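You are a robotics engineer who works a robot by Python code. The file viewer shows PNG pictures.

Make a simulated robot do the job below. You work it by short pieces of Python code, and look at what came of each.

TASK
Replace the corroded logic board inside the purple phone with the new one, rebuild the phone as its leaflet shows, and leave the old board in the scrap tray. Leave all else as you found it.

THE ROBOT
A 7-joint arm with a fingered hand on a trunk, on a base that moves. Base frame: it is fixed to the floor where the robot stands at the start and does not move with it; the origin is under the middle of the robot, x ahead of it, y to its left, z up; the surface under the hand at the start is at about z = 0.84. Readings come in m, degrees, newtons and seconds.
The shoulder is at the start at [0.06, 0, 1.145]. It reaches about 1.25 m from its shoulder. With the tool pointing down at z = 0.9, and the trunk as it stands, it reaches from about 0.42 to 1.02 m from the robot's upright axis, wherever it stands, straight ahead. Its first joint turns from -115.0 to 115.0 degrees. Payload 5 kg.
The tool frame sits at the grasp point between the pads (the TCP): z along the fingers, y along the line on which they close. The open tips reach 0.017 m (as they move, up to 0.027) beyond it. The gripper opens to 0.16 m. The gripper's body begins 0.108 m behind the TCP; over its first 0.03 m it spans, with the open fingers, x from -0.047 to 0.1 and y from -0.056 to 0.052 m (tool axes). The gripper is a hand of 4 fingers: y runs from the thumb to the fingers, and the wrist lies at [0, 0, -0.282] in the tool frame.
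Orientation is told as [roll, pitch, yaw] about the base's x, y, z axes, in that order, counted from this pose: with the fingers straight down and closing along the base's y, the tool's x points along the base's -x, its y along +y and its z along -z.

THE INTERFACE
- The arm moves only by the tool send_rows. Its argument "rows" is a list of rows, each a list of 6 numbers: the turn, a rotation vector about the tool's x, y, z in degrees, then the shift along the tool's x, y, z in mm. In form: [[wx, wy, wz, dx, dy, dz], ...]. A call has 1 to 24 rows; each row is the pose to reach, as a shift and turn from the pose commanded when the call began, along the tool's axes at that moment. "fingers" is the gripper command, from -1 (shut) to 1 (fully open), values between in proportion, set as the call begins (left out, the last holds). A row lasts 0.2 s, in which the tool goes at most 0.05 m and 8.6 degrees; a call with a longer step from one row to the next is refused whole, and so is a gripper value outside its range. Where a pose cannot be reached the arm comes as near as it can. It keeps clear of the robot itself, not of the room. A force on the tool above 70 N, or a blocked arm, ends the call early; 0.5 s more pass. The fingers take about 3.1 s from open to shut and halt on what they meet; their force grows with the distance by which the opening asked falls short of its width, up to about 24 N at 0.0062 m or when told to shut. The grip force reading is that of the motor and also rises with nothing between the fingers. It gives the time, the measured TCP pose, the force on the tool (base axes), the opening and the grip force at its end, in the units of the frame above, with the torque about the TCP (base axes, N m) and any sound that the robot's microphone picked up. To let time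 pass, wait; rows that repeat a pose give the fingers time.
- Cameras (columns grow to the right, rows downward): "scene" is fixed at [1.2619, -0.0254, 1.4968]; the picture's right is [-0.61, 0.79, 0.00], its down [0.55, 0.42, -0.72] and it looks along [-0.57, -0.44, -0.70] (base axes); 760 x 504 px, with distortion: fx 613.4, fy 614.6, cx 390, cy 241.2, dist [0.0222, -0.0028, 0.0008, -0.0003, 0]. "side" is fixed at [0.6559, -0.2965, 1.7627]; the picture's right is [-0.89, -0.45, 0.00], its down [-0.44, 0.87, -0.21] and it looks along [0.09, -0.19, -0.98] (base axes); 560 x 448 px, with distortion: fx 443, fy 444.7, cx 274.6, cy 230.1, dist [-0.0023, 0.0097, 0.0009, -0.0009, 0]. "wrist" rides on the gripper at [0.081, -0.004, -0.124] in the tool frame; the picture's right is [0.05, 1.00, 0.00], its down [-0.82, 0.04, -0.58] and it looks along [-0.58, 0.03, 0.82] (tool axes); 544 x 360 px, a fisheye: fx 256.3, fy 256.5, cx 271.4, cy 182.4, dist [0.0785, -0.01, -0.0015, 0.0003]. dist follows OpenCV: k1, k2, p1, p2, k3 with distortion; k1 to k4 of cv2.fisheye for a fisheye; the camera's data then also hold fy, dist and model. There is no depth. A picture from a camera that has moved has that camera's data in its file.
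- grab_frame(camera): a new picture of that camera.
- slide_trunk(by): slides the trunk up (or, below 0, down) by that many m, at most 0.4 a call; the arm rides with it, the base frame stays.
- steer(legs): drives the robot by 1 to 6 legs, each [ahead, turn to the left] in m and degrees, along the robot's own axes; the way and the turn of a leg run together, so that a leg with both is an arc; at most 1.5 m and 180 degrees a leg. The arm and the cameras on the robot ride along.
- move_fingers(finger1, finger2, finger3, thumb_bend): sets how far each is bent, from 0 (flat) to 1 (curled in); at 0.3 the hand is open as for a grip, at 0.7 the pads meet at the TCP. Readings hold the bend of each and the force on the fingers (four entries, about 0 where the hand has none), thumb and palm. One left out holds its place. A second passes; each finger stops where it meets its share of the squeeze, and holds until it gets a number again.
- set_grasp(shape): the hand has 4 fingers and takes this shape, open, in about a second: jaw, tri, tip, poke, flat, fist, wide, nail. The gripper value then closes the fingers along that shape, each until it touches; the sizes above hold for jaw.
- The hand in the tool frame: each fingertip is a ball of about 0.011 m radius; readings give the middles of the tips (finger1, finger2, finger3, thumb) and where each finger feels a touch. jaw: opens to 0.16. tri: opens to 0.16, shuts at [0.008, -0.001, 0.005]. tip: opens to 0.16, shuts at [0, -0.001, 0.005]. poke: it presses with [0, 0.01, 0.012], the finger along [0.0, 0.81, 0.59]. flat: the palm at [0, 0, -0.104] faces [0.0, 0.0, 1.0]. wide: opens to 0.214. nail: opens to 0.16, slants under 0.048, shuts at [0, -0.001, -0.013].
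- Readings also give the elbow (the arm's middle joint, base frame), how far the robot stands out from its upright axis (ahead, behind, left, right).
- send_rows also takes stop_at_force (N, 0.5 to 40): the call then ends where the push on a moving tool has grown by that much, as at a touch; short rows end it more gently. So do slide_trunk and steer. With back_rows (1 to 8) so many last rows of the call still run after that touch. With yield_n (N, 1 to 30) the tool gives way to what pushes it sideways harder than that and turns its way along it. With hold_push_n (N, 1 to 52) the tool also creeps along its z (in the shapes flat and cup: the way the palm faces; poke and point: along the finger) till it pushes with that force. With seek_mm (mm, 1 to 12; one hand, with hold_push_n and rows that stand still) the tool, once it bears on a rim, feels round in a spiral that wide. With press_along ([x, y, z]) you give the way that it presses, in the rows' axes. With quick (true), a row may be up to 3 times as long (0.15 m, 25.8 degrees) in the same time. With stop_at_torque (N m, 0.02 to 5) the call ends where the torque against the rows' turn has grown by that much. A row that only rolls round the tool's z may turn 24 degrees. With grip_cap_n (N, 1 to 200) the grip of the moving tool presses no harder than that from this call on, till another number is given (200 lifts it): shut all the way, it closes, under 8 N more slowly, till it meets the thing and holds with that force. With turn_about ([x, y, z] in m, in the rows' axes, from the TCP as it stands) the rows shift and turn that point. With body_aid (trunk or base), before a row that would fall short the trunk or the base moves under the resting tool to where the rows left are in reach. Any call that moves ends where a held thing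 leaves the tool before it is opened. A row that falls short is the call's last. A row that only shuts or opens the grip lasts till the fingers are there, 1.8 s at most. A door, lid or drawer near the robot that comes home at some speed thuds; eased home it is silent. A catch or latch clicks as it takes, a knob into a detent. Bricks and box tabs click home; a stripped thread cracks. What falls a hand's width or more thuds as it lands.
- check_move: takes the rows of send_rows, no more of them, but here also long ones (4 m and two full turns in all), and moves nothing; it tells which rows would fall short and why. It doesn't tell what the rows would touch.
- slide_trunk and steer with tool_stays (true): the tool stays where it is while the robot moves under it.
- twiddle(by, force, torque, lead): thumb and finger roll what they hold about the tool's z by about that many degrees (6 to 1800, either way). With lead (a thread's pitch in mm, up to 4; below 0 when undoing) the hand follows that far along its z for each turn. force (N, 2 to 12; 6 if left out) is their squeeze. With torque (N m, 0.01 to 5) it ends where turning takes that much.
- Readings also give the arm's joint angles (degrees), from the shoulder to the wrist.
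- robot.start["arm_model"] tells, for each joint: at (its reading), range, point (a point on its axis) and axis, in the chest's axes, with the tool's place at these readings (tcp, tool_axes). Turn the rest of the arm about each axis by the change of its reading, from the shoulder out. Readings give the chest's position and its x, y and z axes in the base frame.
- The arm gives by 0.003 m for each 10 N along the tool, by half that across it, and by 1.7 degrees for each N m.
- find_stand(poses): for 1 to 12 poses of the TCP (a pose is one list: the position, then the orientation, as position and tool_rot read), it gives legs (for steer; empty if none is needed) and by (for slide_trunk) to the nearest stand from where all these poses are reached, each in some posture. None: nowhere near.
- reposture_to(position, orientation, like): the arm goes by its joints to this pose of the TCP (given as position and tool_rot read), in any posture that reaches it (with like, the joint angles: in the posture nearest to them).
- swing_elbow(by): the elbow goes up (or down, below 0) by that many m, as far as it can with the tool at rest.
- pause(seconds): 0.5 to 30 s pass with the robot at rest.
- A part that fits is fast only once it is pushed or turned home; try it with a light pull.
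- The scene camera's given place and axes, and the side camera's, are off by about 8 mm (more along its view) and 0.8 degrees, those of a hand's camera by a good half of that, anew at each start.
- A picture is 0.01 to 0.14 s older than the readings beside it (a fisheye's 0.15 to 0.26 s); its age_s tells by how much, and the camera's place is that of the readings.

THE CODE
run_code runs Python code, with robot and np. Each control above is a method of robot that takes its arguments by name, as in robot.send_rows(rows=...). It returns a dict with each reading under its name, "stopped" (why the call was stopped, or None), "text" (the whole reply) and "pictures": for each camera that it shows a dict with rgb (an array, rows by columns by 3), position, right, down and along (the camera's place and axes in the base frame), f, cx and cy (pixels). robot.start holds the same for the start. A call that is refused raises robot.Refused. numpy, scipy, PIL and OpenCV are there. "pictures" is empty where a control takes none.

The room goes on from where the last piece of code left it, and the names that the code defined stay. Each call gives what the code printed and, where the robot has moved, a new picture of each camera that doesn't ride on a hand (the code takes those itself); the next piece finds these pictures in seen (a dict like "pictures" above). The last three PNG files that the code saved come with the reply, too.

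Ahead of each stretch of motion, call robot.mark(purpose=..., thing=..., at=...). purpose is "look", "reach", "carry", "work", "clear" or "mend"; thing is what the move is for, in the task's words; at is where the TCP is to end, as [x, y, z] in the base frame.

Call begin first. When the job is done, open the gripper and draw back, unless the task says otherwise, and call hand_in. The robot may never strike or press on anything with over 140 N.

Request:
begin()

```text
The code runs in /workdir/runs/start0.
clock: 0.0
position: [0.4535, -0.4482, 1.0301]
tool_rot: [0.1, -0.2, 0.0]
force: [0.4, 0.4, 0.1]
ft_torque: [0.05, 0.01, 0.0]
width: 0.16
finger_force: 0.1
shape: jaw
bend: [0.3, 0.3, 0.3, 0.3]
finger forces: [0.0, 0.0, 0.0, 0.0, 0.0, 0.0]
fingertips: [[0.0305, 0.0898, 0.0074], [0.0, 0.0905, 0.0067], [-0.0296, 0.09, 0.0066], [0.0002, -0.092, 0.0038]]
joint angles: [70.6, 23.2, 29.3, 112.1, -16.1, 48.0, -122.5]
elbow: [0.1536, -0.2079, 1.5901]
trunk travel left (down, up): [-0.5, 0.49]
robot x, y, heading: [0.0024, -0.0021, -0.1]
stands out: [0.522, 0.312, 0.35, 0.556]
chest position: [-0.0066, -0.0205, 1.1484]
chest axes: [[1.0, -0.0001, 0.0062], [0.0, 0.9998, 0.0178], [-0.0062, -0.0178, 0.9998]]
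at 0 s; pictures: scene, side
```

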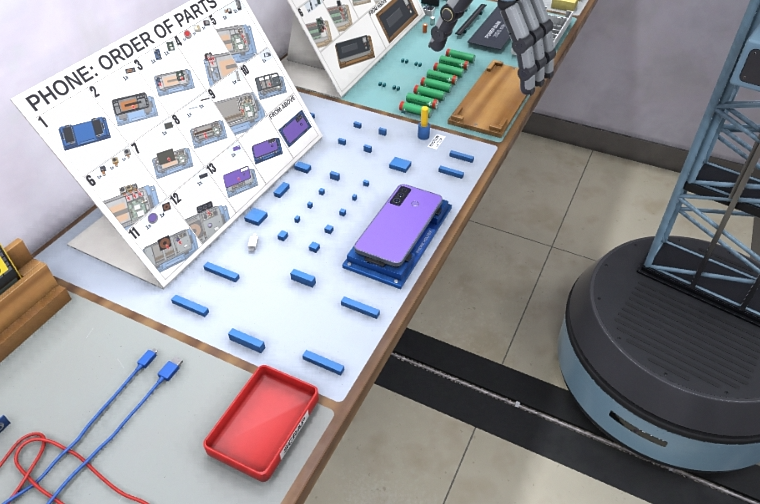

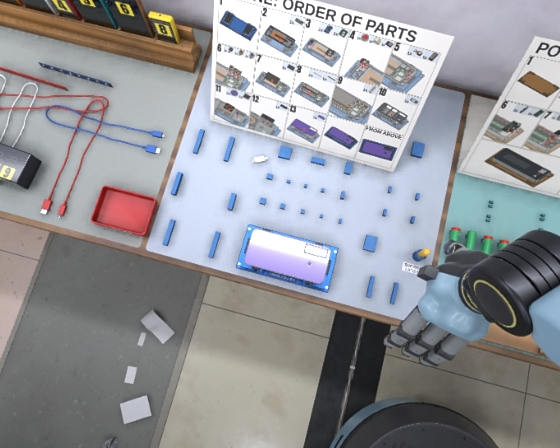

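```python
from PIL import Image
import cv2, json
print(robot.start.keys())
print(robot.start['text'])
print(robot.start['arm_model'])
P={}
for c in ['scene','side','wrist']:
    r=robot.grab_frame(camera=c)
    p=r['pictures'][c]; P[c]=p
    print(c,{k:v for k,v in p.items() if k!='rgb'})
    Image.fromarray(p['rgb']).save(c+'0.png')
def crop(p,box,s,name):
    im=Image.fromarray(p['rgb'] if isinstance(p,dict) else p).crop(box)
    im=im.resize((int(im.width*s),int(im.height*s)),Image.LANCZOS); im.save(name); return im
crop(P['scene'],(0,0,340,300),4,'a.png')
crop(P['side'],(190,0,460,180),5,'b.png')
crop(P['wrist'],(0,0,544,360),2,'c.png')
```

```text
dict_keys(['stopped', 'text', 'clock', 'position', 'tool_rot', 'force', 'ft_torque', 'width', 'finger_force', 'shape', 'bend', 'finger forces', 'fingertips', 'joint angles', 'elbow', 'trunk travel left (down, up)', 'robot x, y, heading', 'stands out', 'chest position', 'chest axes', 'pictures', 'arm_model'])
clock: 0.0
position: [0.4535, -0.4482, 1.0301]
tool_rot: [0.1, -0.2, 0.0]
force: [0.4, 0.4, 0.1]
ft_torque: [0.05, 0.01, 0.0]
width: 0.16
finger_force: 0.1
shape: jaw
bend: [0.3, 0.3, 0.3, 0.3]
finger forces: [0.0, 0.0, 0.0, 0.0, 0.0, 0.0]
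fingertips: [[0.0305, 0.0898, 0.0074], [0.0, 0.0905, 0.0067], [-0.0296, 0.09, 0.0066], [0.0002, -0.092, 0.0038]]
joint angles: [70.6, 23.2, 29.3, 112.1, -16.1, 48.0, -122.5]
elbow: [0.1536, -0.2079, 1.5901]
trunk travel left (down, up): [-0.5, 0.49]
robot x, y, heading: [0.0024, -0.0021, -0.1]
stands out: [0.522, 0.312, 0.35, 0.556]
chest position: [-0.0066, -0.0205, 1.1484]
chest axes: [[1.0, -0.0001, 0.0062], [0.0, 0.9998, 0.0178], [-0.0062, -0.0178, 0.9998]]
{'at': [70.59, 23.19, 29.25, 112.15, -16.13, 47.96, -122.48], 'range': [[-112.0, 112.0], [-18.0, 155.0], [-147.0, 147.0], [2.0, 147.0], [-164.0, 164.0], [-115.0, 115.0], [-172.0, 172.0]], 'point': [[0.0665, 0.0185, -0.1041], [0.0671, 0.0203, -0.0041], [0.0876, -0.0328, 0.1344], [0.1666, -0.1828, 0.443], [0.2754, -0.269, 0.377], [0.4697, -0.4012, 0.1699], [0.4691, -0.4036, 0.0999]], 'axis': [[-0.0062, -0.0178, -0.9998], [0.9431, 0.3322, -0.0118], [0.1366, -0.3549, 0.9249], [0.6748, 0.7169, 0.1755], [0.6203, -0.422, -0.6612], [0.5371, 0.8428, -0.034], [-0.0091, -0.0345, -0.9994]], 'slides': [False, False, False, False, False, False, False], 'tcp': [0.4671, -0.411, -0.1117], 'tool_axes': [[-1.0, 0.0004, 0.0091], [0.0001, 0.9994, -0.0345], [-0.0091, -0.0345, -0.9994]]}
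scene {'position': array([ 1.2619, -0.0254,  1.4968]), 'right': array([-0.6099,  0.7925,  0.    ]), 'down': array([ 0.5517,  0.4246, -0.7179]), 'along': array([-0.5689, -0.4378, -0.6962]), 'f': 613.4, 'cx': 390.0, 'cy': 241.2, 'fy': 614.6, 'dist': array([ 0.0222, -0.0028,  0.0008, -0.0003,  0.    ]), 'model': 'radial', 'age_s': 0.04}
side {'position': array([ 0.6559, -0.2965,  1.7627]), 'right': array([-0.8925, -0.451 ,  0.    ]), 'down': array([-0.4411,  0.8729, -0.2086]), 'along': array([ 0.0941, -0.1861, -0.978 ]), 'f': 443.0, 'cx': 274.6, 'cy': 230.1, 'fy': 444.7, 'dist': array([-0.0023,  0.0097,  0.0009, -0.0009,  0.    ]), 'model': 'radial', 'age_s': 0.037}
wrist {'position': array([ 0.3721, -0.4521,  1.1548]), 'right': array([-0.0509,  0.9987,  0.0018]), 'down': array([0.8137, 0.0404, 0.5799]), 'along': array([ 0.5791,  0.0309, -0.8146]), 'f': 256.3, 'cx': 271.4, 'cy': 182.4, 'fy': 256.5, 'dist': array([ 0.0785, -0.01  , -0.0015,  0.0003]), 'model': 'fisheye', 'age_s': 0.211}
at 0 s; pictures: a.png, b.png, c.png
```

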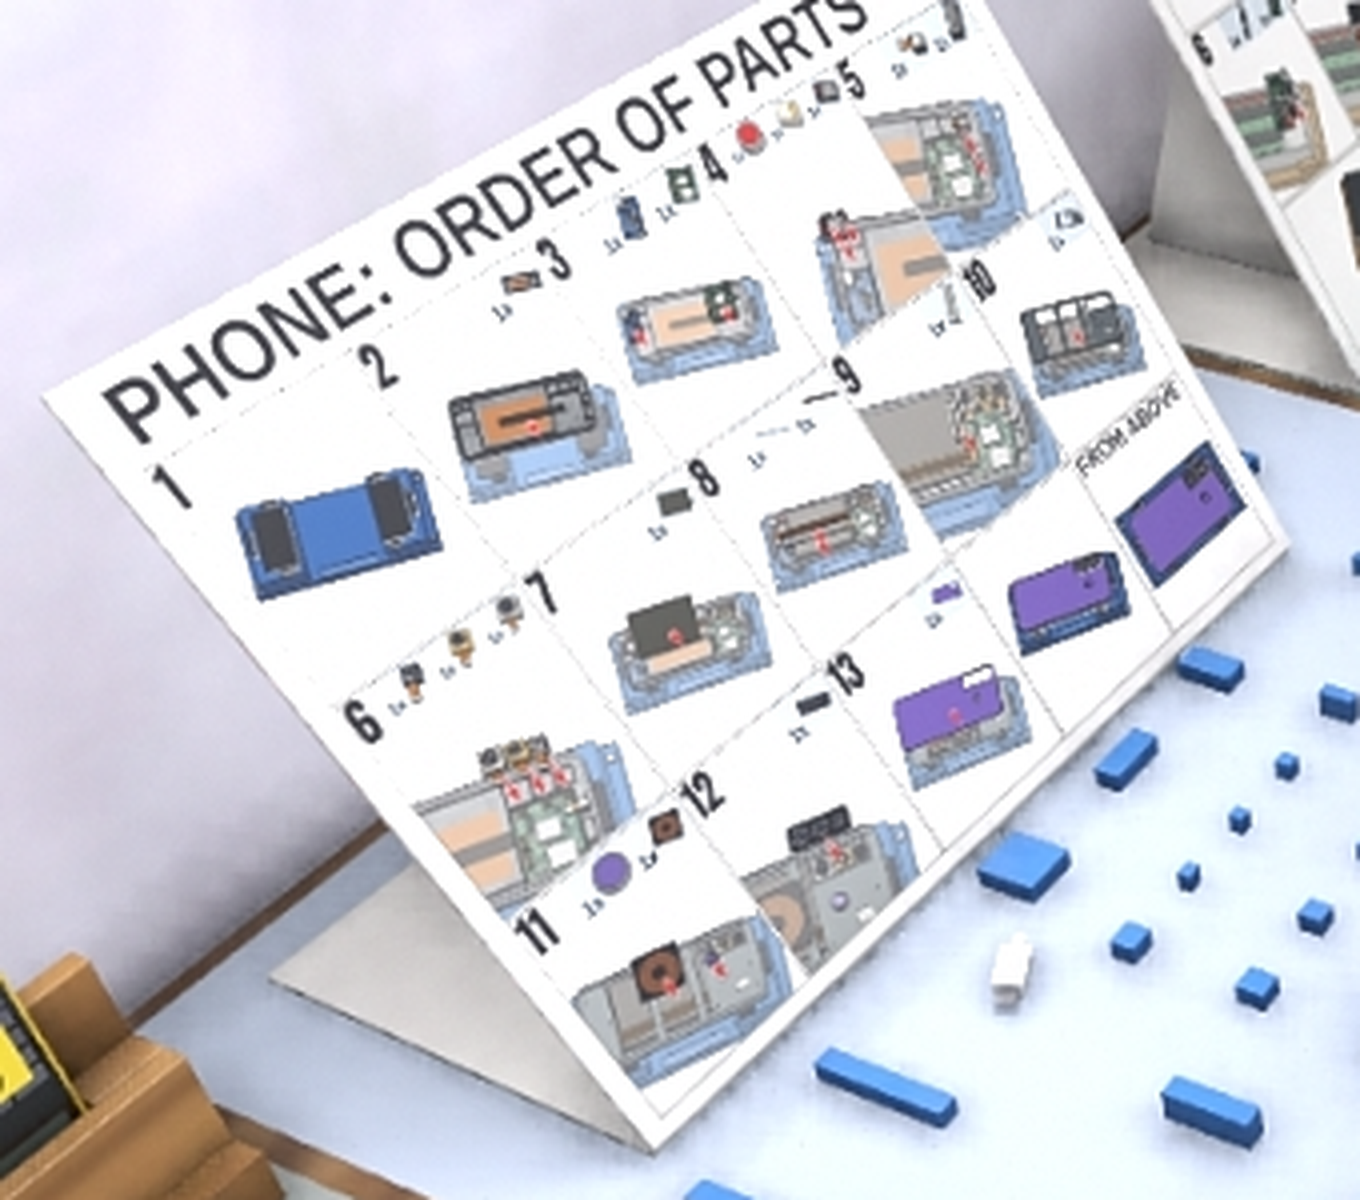

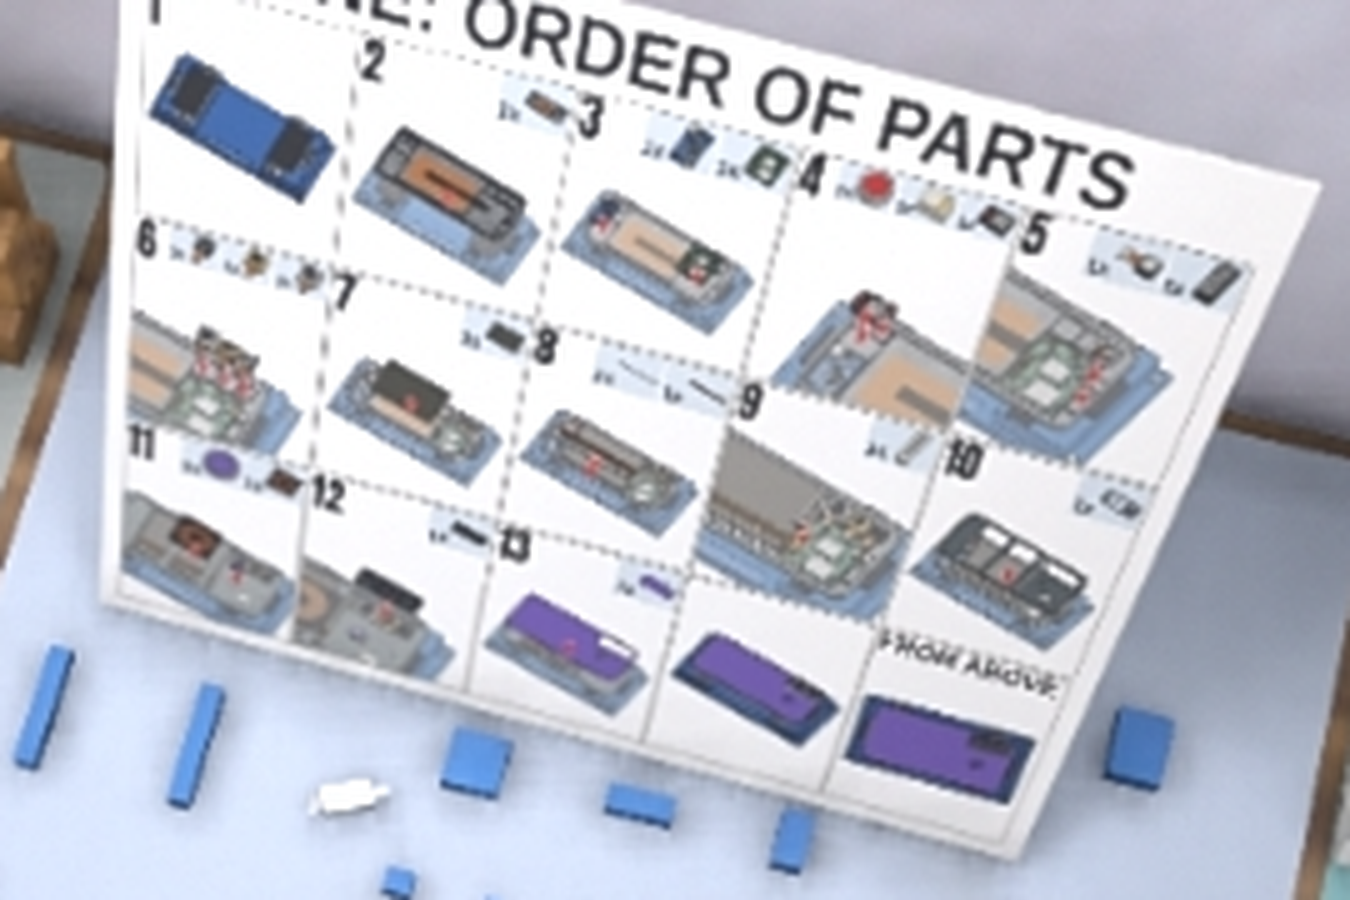

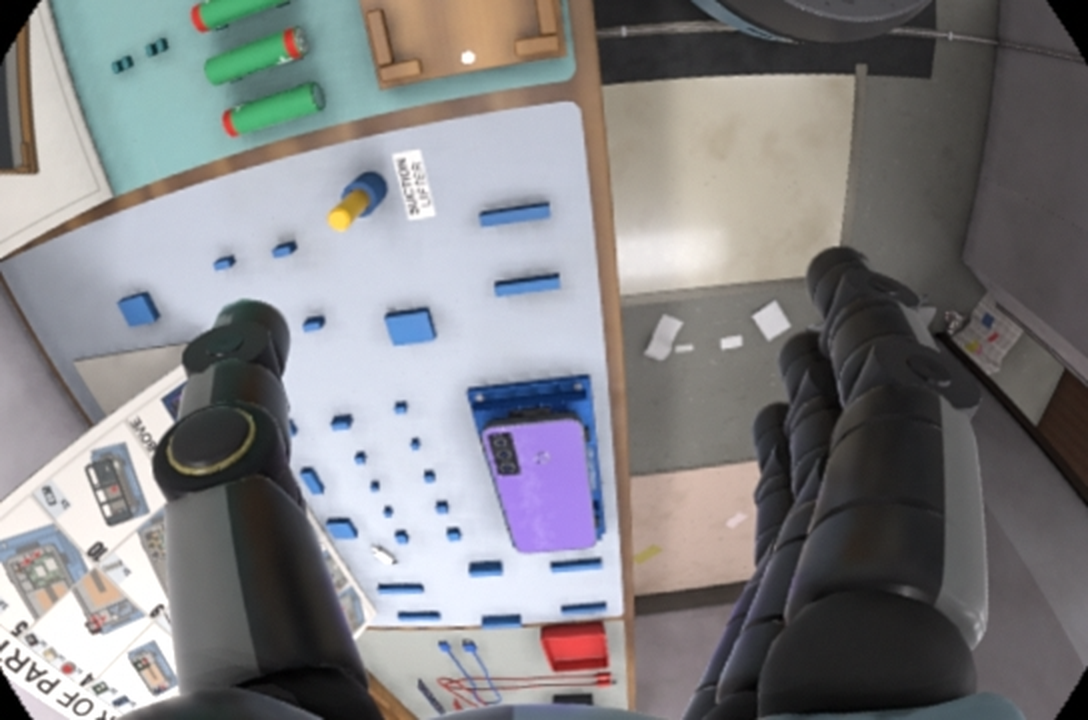

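```python
crop(P['scene'],(160,80,500,400),4,'a.png')
crop(P['side'],(140,120,460,330),4.5,'b.png')
crop(P['scene'],(280,0,620,160),4,'c.png')
```

```text
at 0 s; pictures: a.png, b.png, c.png
```

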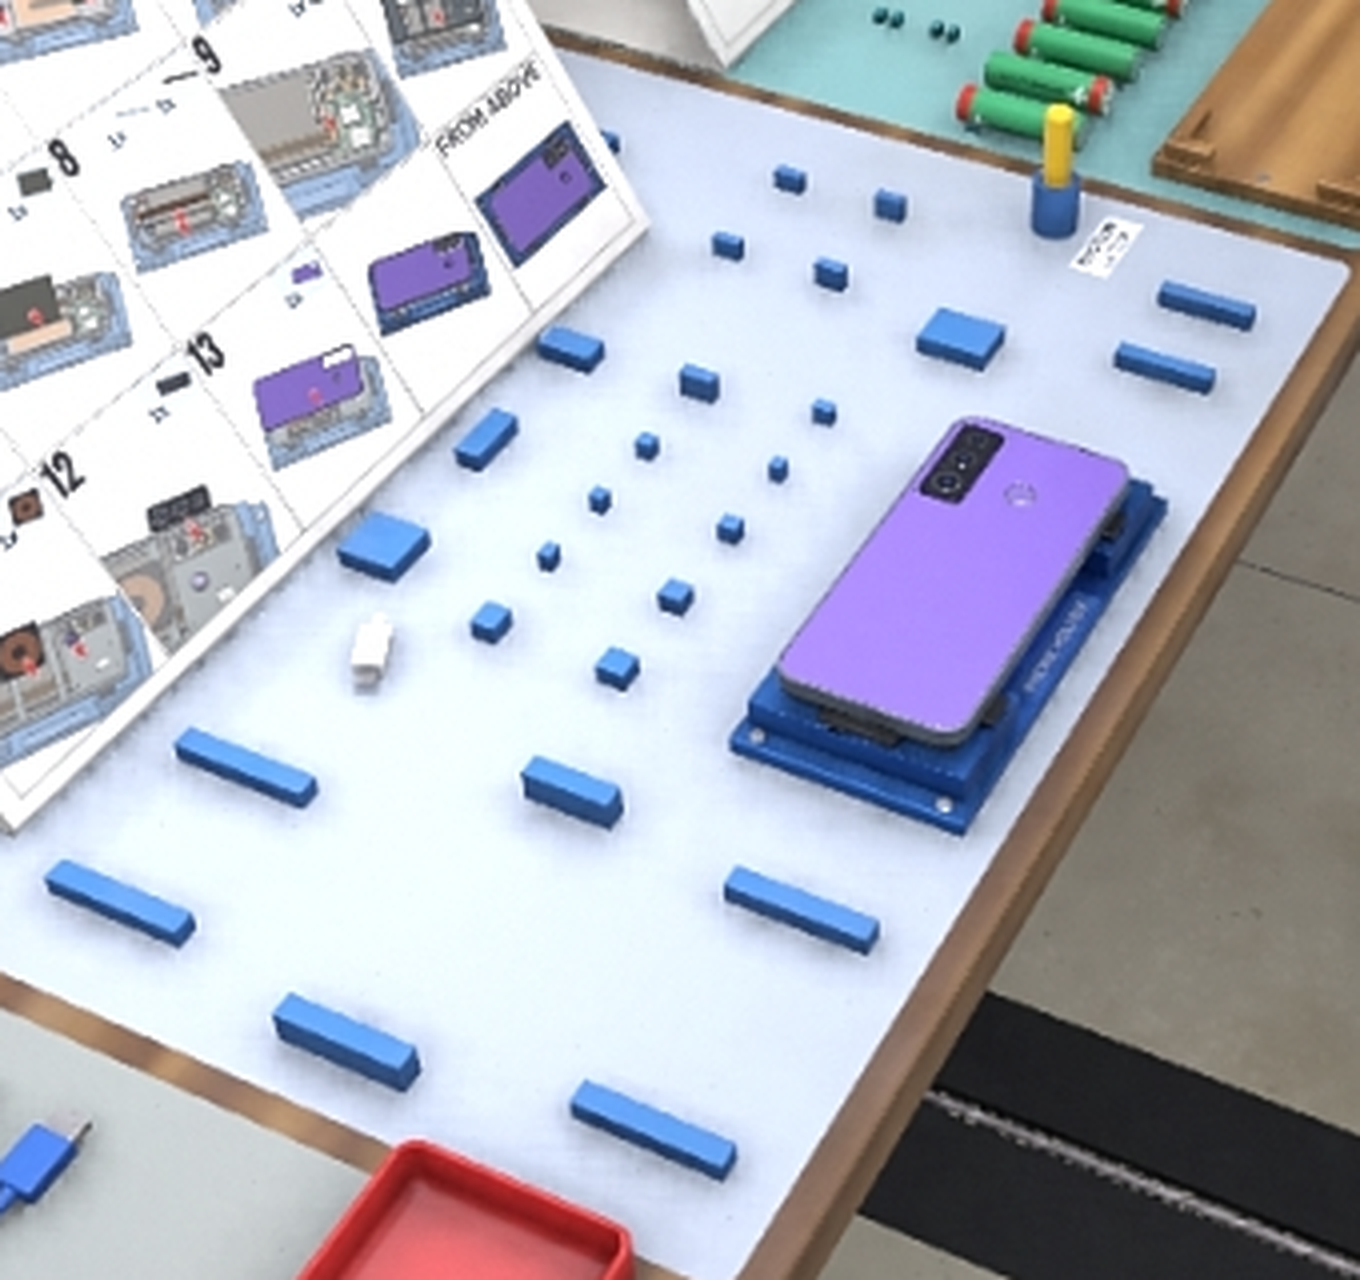

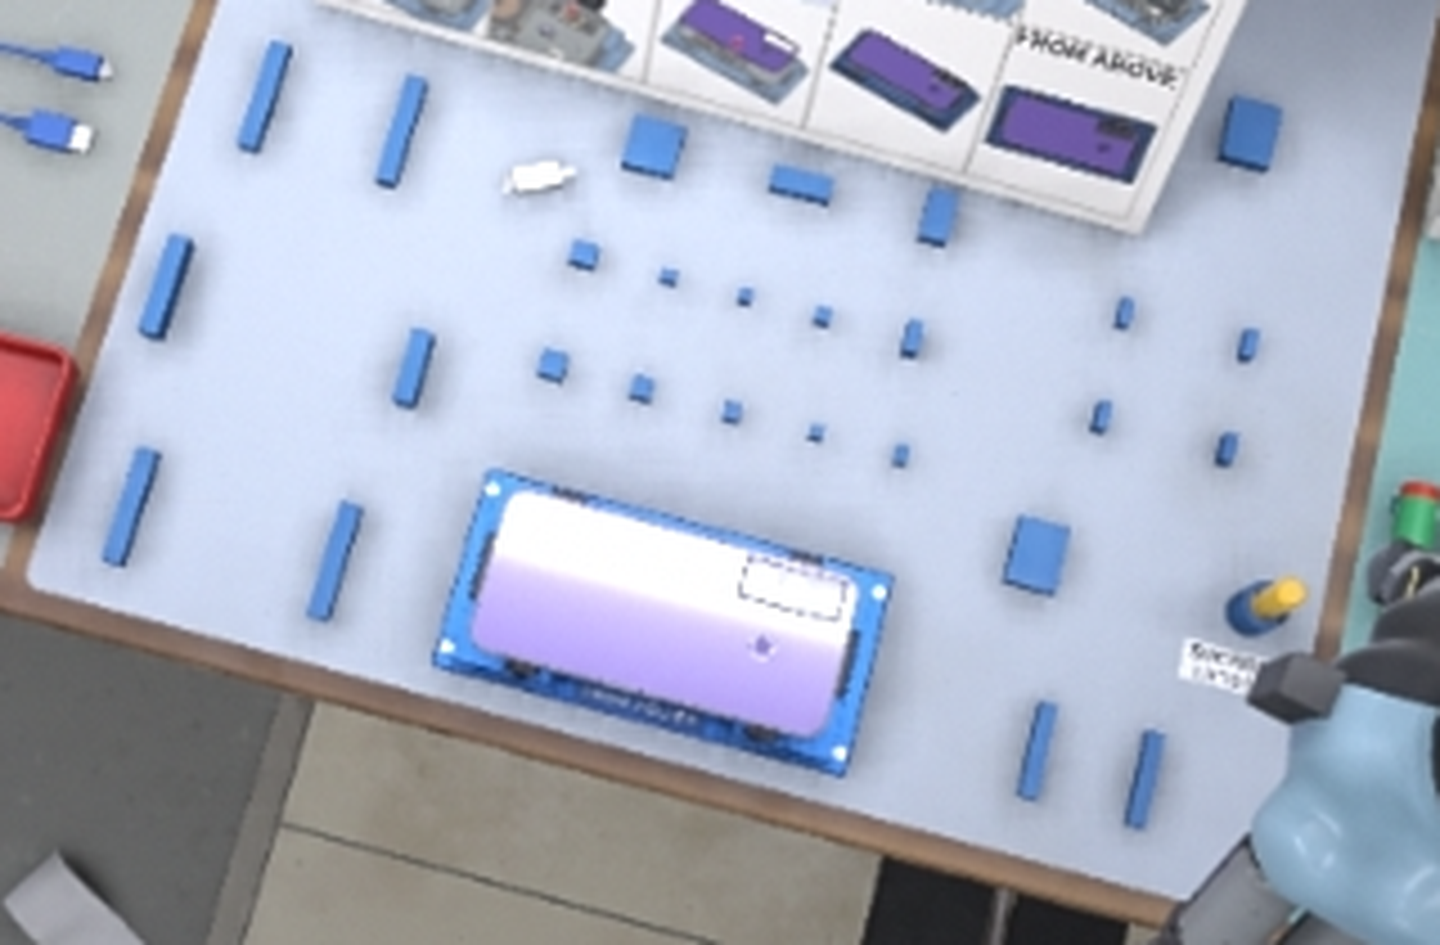

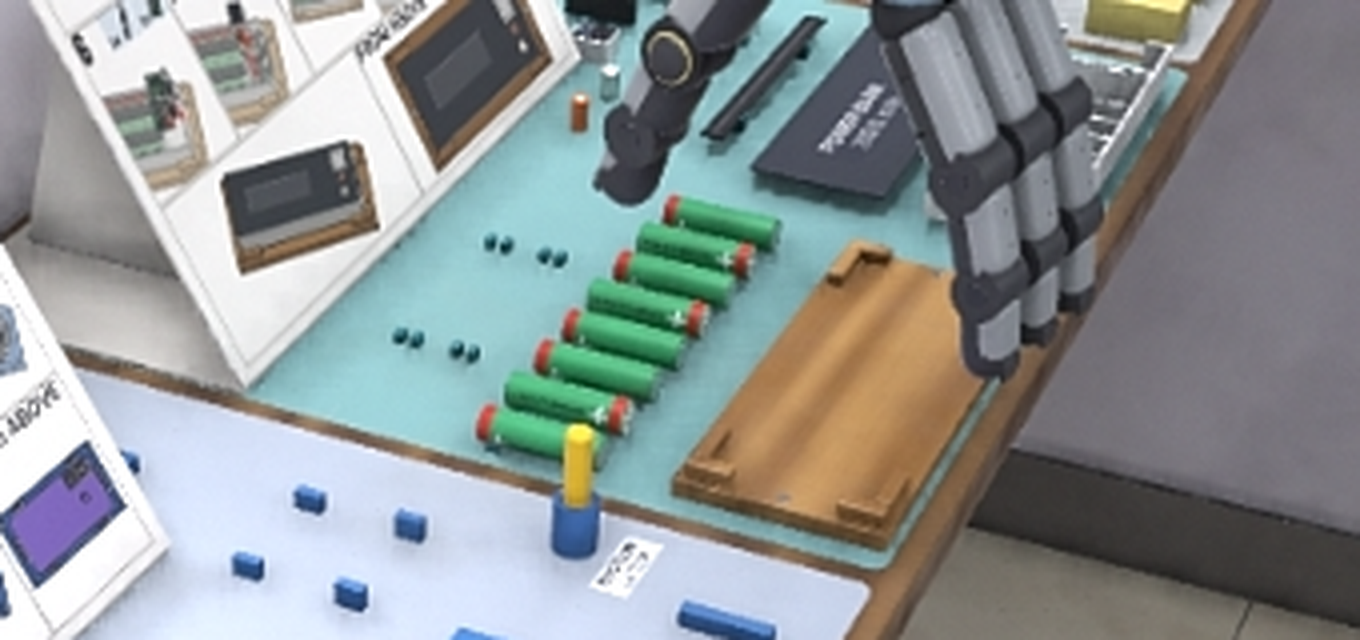

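```python
crop(P['scene'],(0,220,360,504),3.5,'a.png')
crop(P['side'],(0,0,220,260),5,'b.png')
crop(P['side'],(420,20,560,380),3.5,'c.png')
```

```text
at 0 s; pictures: a.png, b.png, c.png
```

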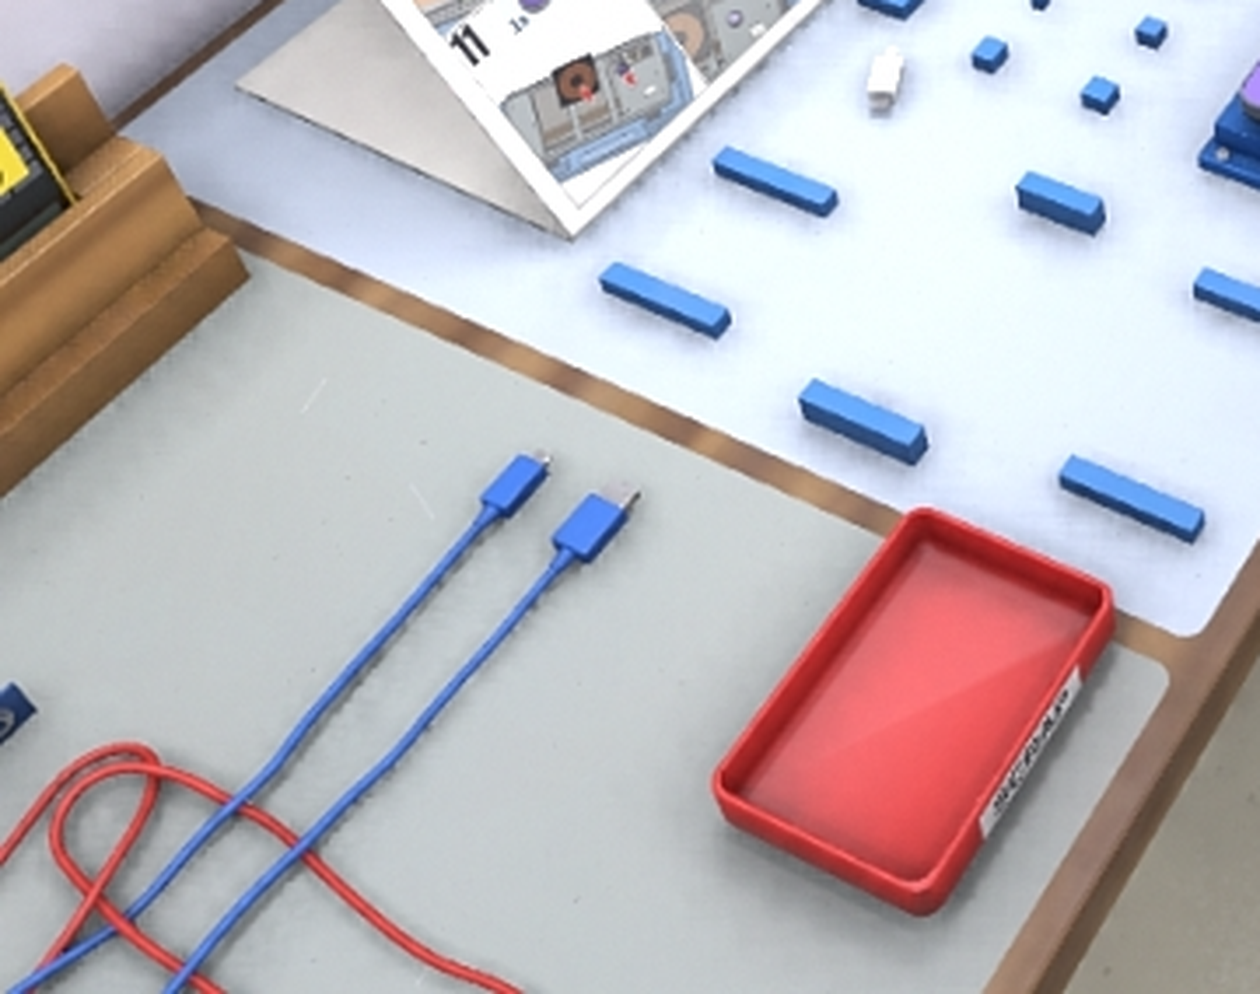

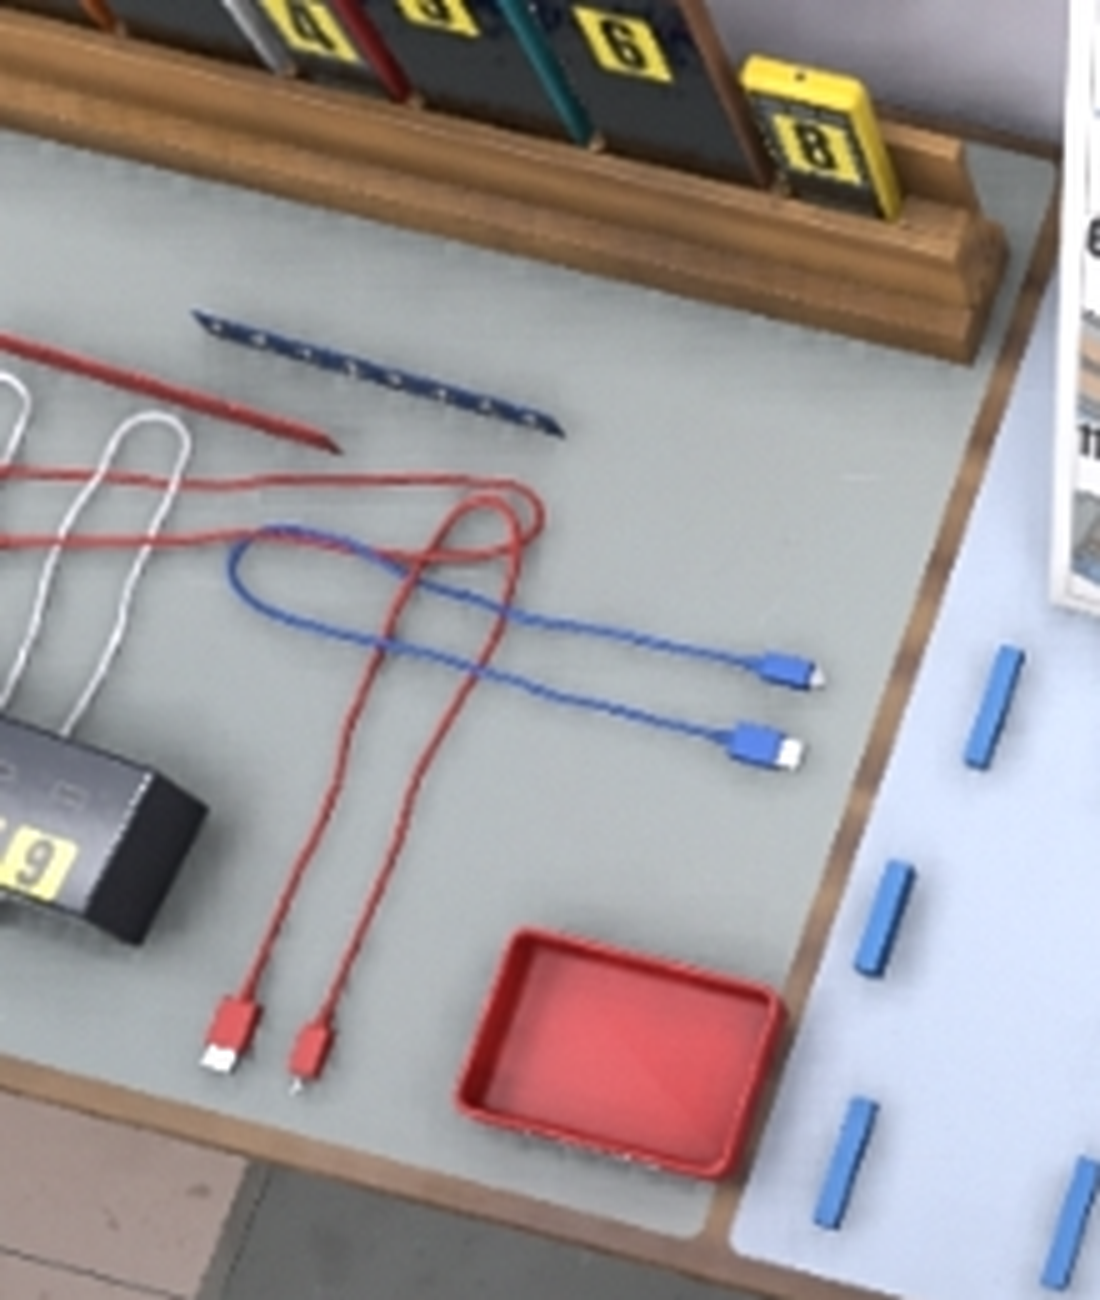

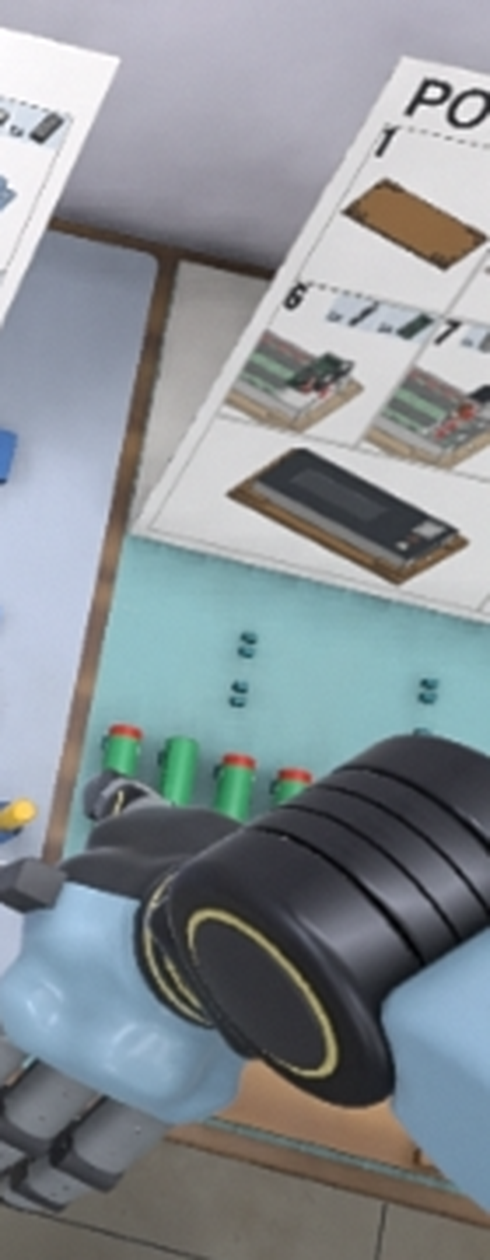

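```python
from scipy.spatial.transform import Rotation as Rot
def K(p): return np.array([[p['f'],0,p['cx']],[0,p['fy'],p['cy']],[0,0,1.]])
def Rc(p):
    M=np.stack([p['right'],p['down'],p['along']],1); u,s,vt=np.linalg.svd(M); return u@vt
def rays(p,uv):
    uv=np.asarray(uv,float).reshape(-1,1,2)
    if p['model']=='fisheye': n=cv2.fisheye.undistortPoints(uv,K(p),np.asarray(p['dist'],float))
    else: n=cv2.undistortPoints(uv,K(p),np.asarray(p['dist'],float))
    n=n.reshape(-1,2); d=np.c_[n,np.ones(len(n))]@Rc(p).T
    return d/np.linalg.norm(d,axis=1,keepdims=True)
def onz(p,uv,z):
    d=rays(p,uv); t=(z-p['position'][2])/d[:,2]; return p['position']+d*t[:,None]
def proj(p,X):
    X=np.asarray(X,float).reshape(-1,3); c=(X-p['position'])@Rc(p)
    if p['model']=='fisheye':
        r=np.hypot(c[:,0],c[:,1]); th=np.arctan2(r,c[:,2]); k=p['dist']
        td=th*(1+k[0]*th**2+k[1]*th**4+k[2]*th**6+k[3]*th**8); s=td/np.maximum(r,1e-12)
        return np.c_[p['f']*c[:,0]*s+p['cx'],p['fy']*c[:,1]*s+p['cy']]
    x=c[:,0]/c[:,2]; y=c[:,1]/c[:,2]; k1,k2,p1,p2,k3=p['dist']; r2=x*x+y*y; g=1+k1*r2+k2*r2**2+k3*r2**3
    return np.c_[p['f']*(x*g+2*p1*x*y+p2*(r2+2*x*x))+p['cx'],p['fy']*(y*g+p1*(r2+2*y*y)+2*p2*x*y)+p['cy']]
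def tri(obs):
    A=np.zeros((3,3)); b=np.zeros(3)
    for p,uv in obs:
        d=rays(p,uv)[0]; M=np.eye(3)-np.outer(d,d); A+=M; b+=M@p['position']
    X=np.linalg.solve(A,b); return X,[np.round(proj(p,X)[0]-uv,1) for p,uv in obs]
np.set_printoptions(precision=4,suppress=True,linewidth=160)
S,D,W=P['scene'],P['side'],P['wrist']
print('phone',onz(D,[286,256],0.865),onz(S,[398,225],0.865))
print('mat corners',onz(D,[[146,251],[403,320],[465,95]],0.84))
print('leaflet bottom',onz(D,[[210,121],[393,172]],0.84))
print('tray',onz(D,[124,211],0.85),'lifter',onz(D,[418,255],0.85))
crop(W,(0,0,320,200),4.5,'a.png')
crop(W,(100,170,340,360),5.5,'b.png')
crop(S,(480,0,640,100),8,'c.png')
```

```text
phone [[ 0.6971 -0.4297  0.865 ]] [[ 0.7102 -0.4346  0.865 ]]
mat corners [[ 0.9663 -0.3099  0.84  ]
 [ 0.4262 -0.4236  0.84  ]
 [ 0.4986 -0.9483  0.84  ]]
leaflet bottom [[ 0.9869 -0.6297  0.84  ]
 [ 0.5715 -0.7051  0.84  ]]
tray [[ 1.048  -0.3629  0.85  ]] lifter [[ 0.4532 -0.5579  0.85  ]]
at 0 s; pictures: a.png, b.png, c.png
```

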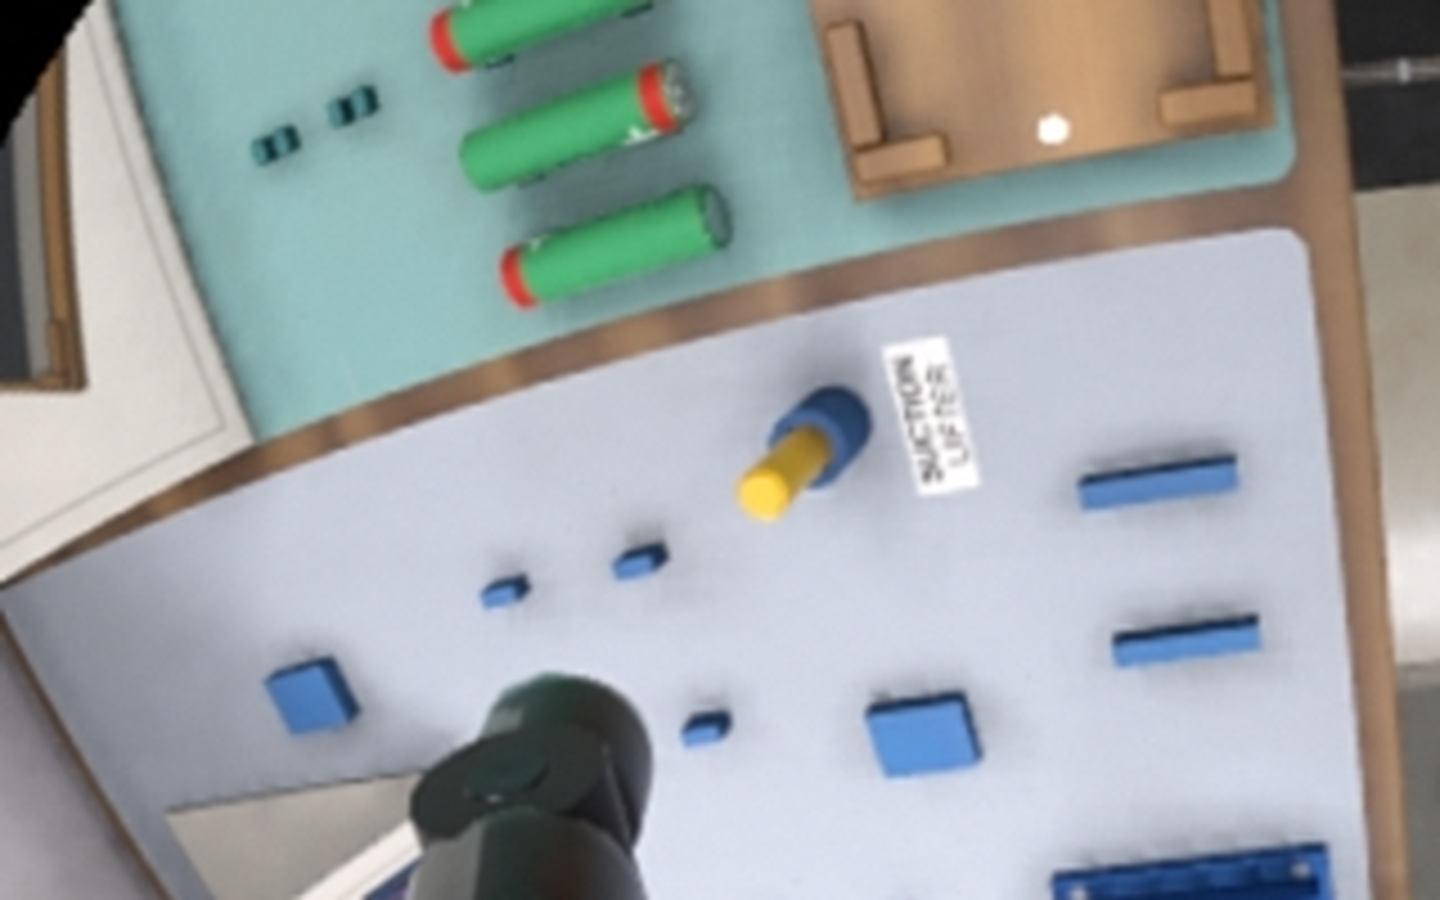

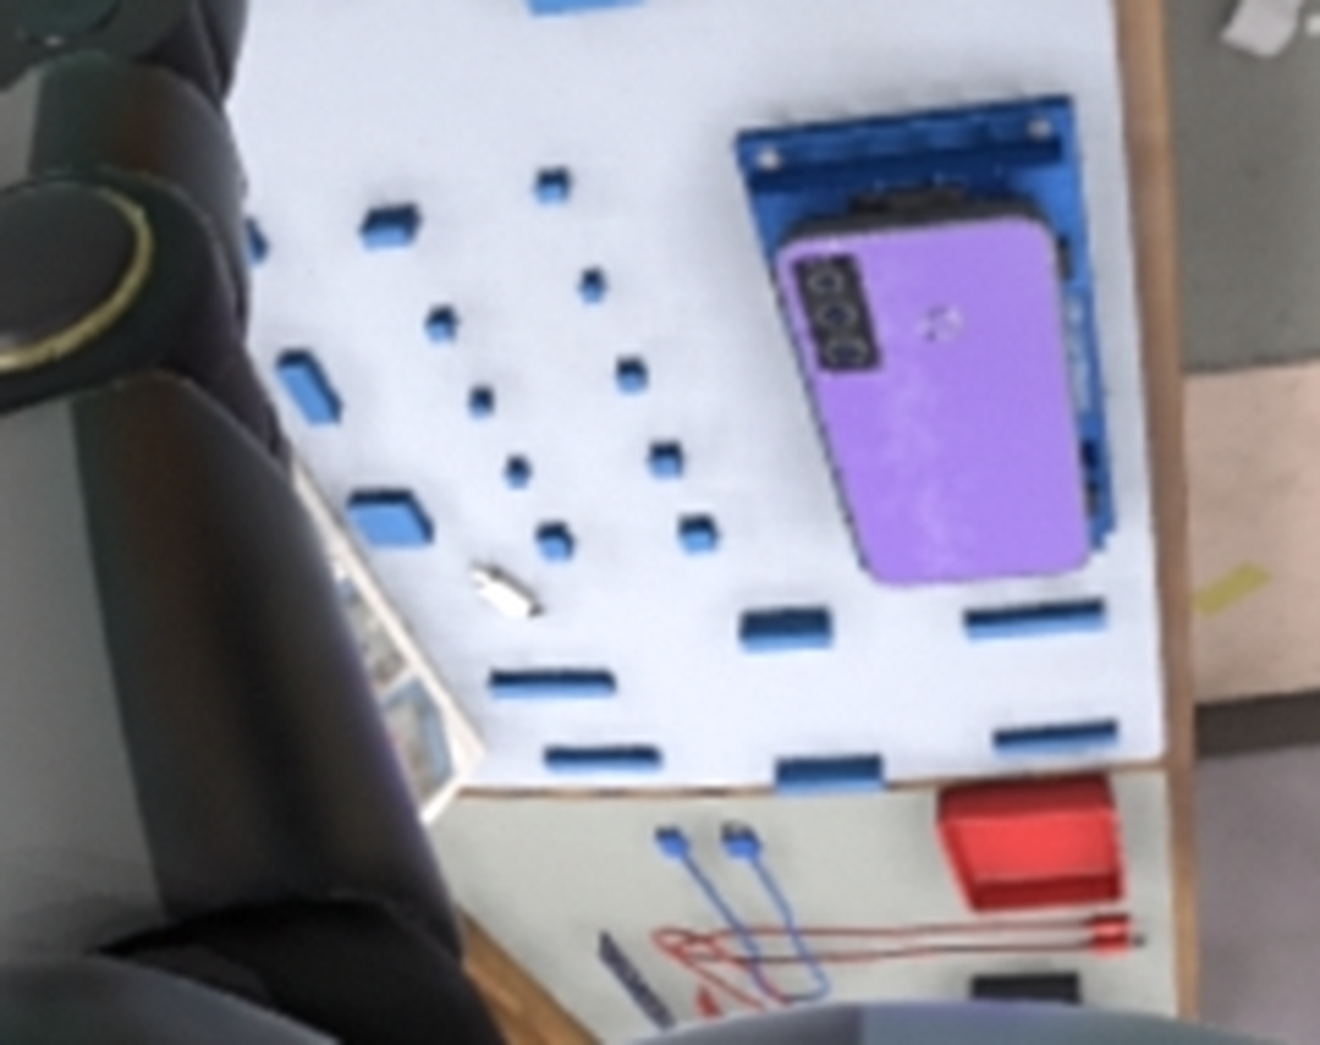

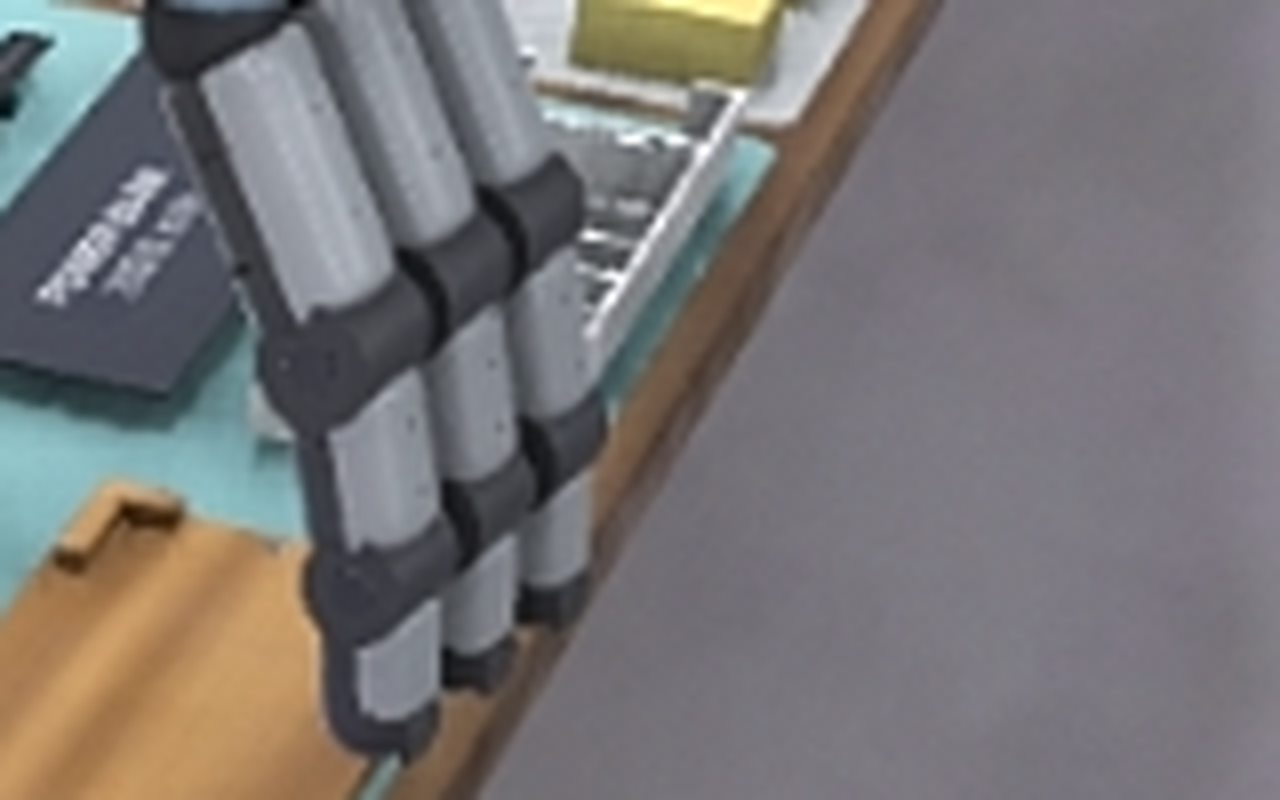

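```python
crop(S,(390,0,510,70),10,'a.png')
# bench frame
e=np.array([0.9663-0.4262,-0.3099+0.4236,0]); e/=np.linalg.norm(e); print(np.degrees(np.arctan2(e[1],e[0])))
def ortho(p,c,size,res,z,ang=0.):
    # top view; picture right = direction ang (deg), picture up = ang+90
    w,h=int(size[0]/res),int(size[1]/res)
    u=(np.arange(w)-w/2+.5)*res; v=-(np.arange(h)-h/2+.5)*res
    U,V=np.meshgrid(u,v); a=np.radians(ang)
    X=np.stack([c[0]+U*np.cos(a)-V*np.sin(a),c[1]+U*np.sin(a)+V*np.cos(a),np.full_like(U,z)],-1)
    uv=proj(p,X.reshape(-1,3)).reshape(h,w,2).astype(np.float32)
    return cv2.remap(p['rgb'],uv[...,0],uv[...,1],cv2.INTER_CUBIC)
Image.fromarray(np.vstack([ortho(S,(0.55,-0.65),(1.6,0.7),0.001,0.84,192),ortho(D,(0.55,-0.65),(1.6,0.7),0.001,0.84,192)])).save('b.png')
crop(W,(280,0,544,360),3.5,'c.png')
```

```text
11.888123399491443
at 0 s; pictures: a.png, b.png, c.png
```

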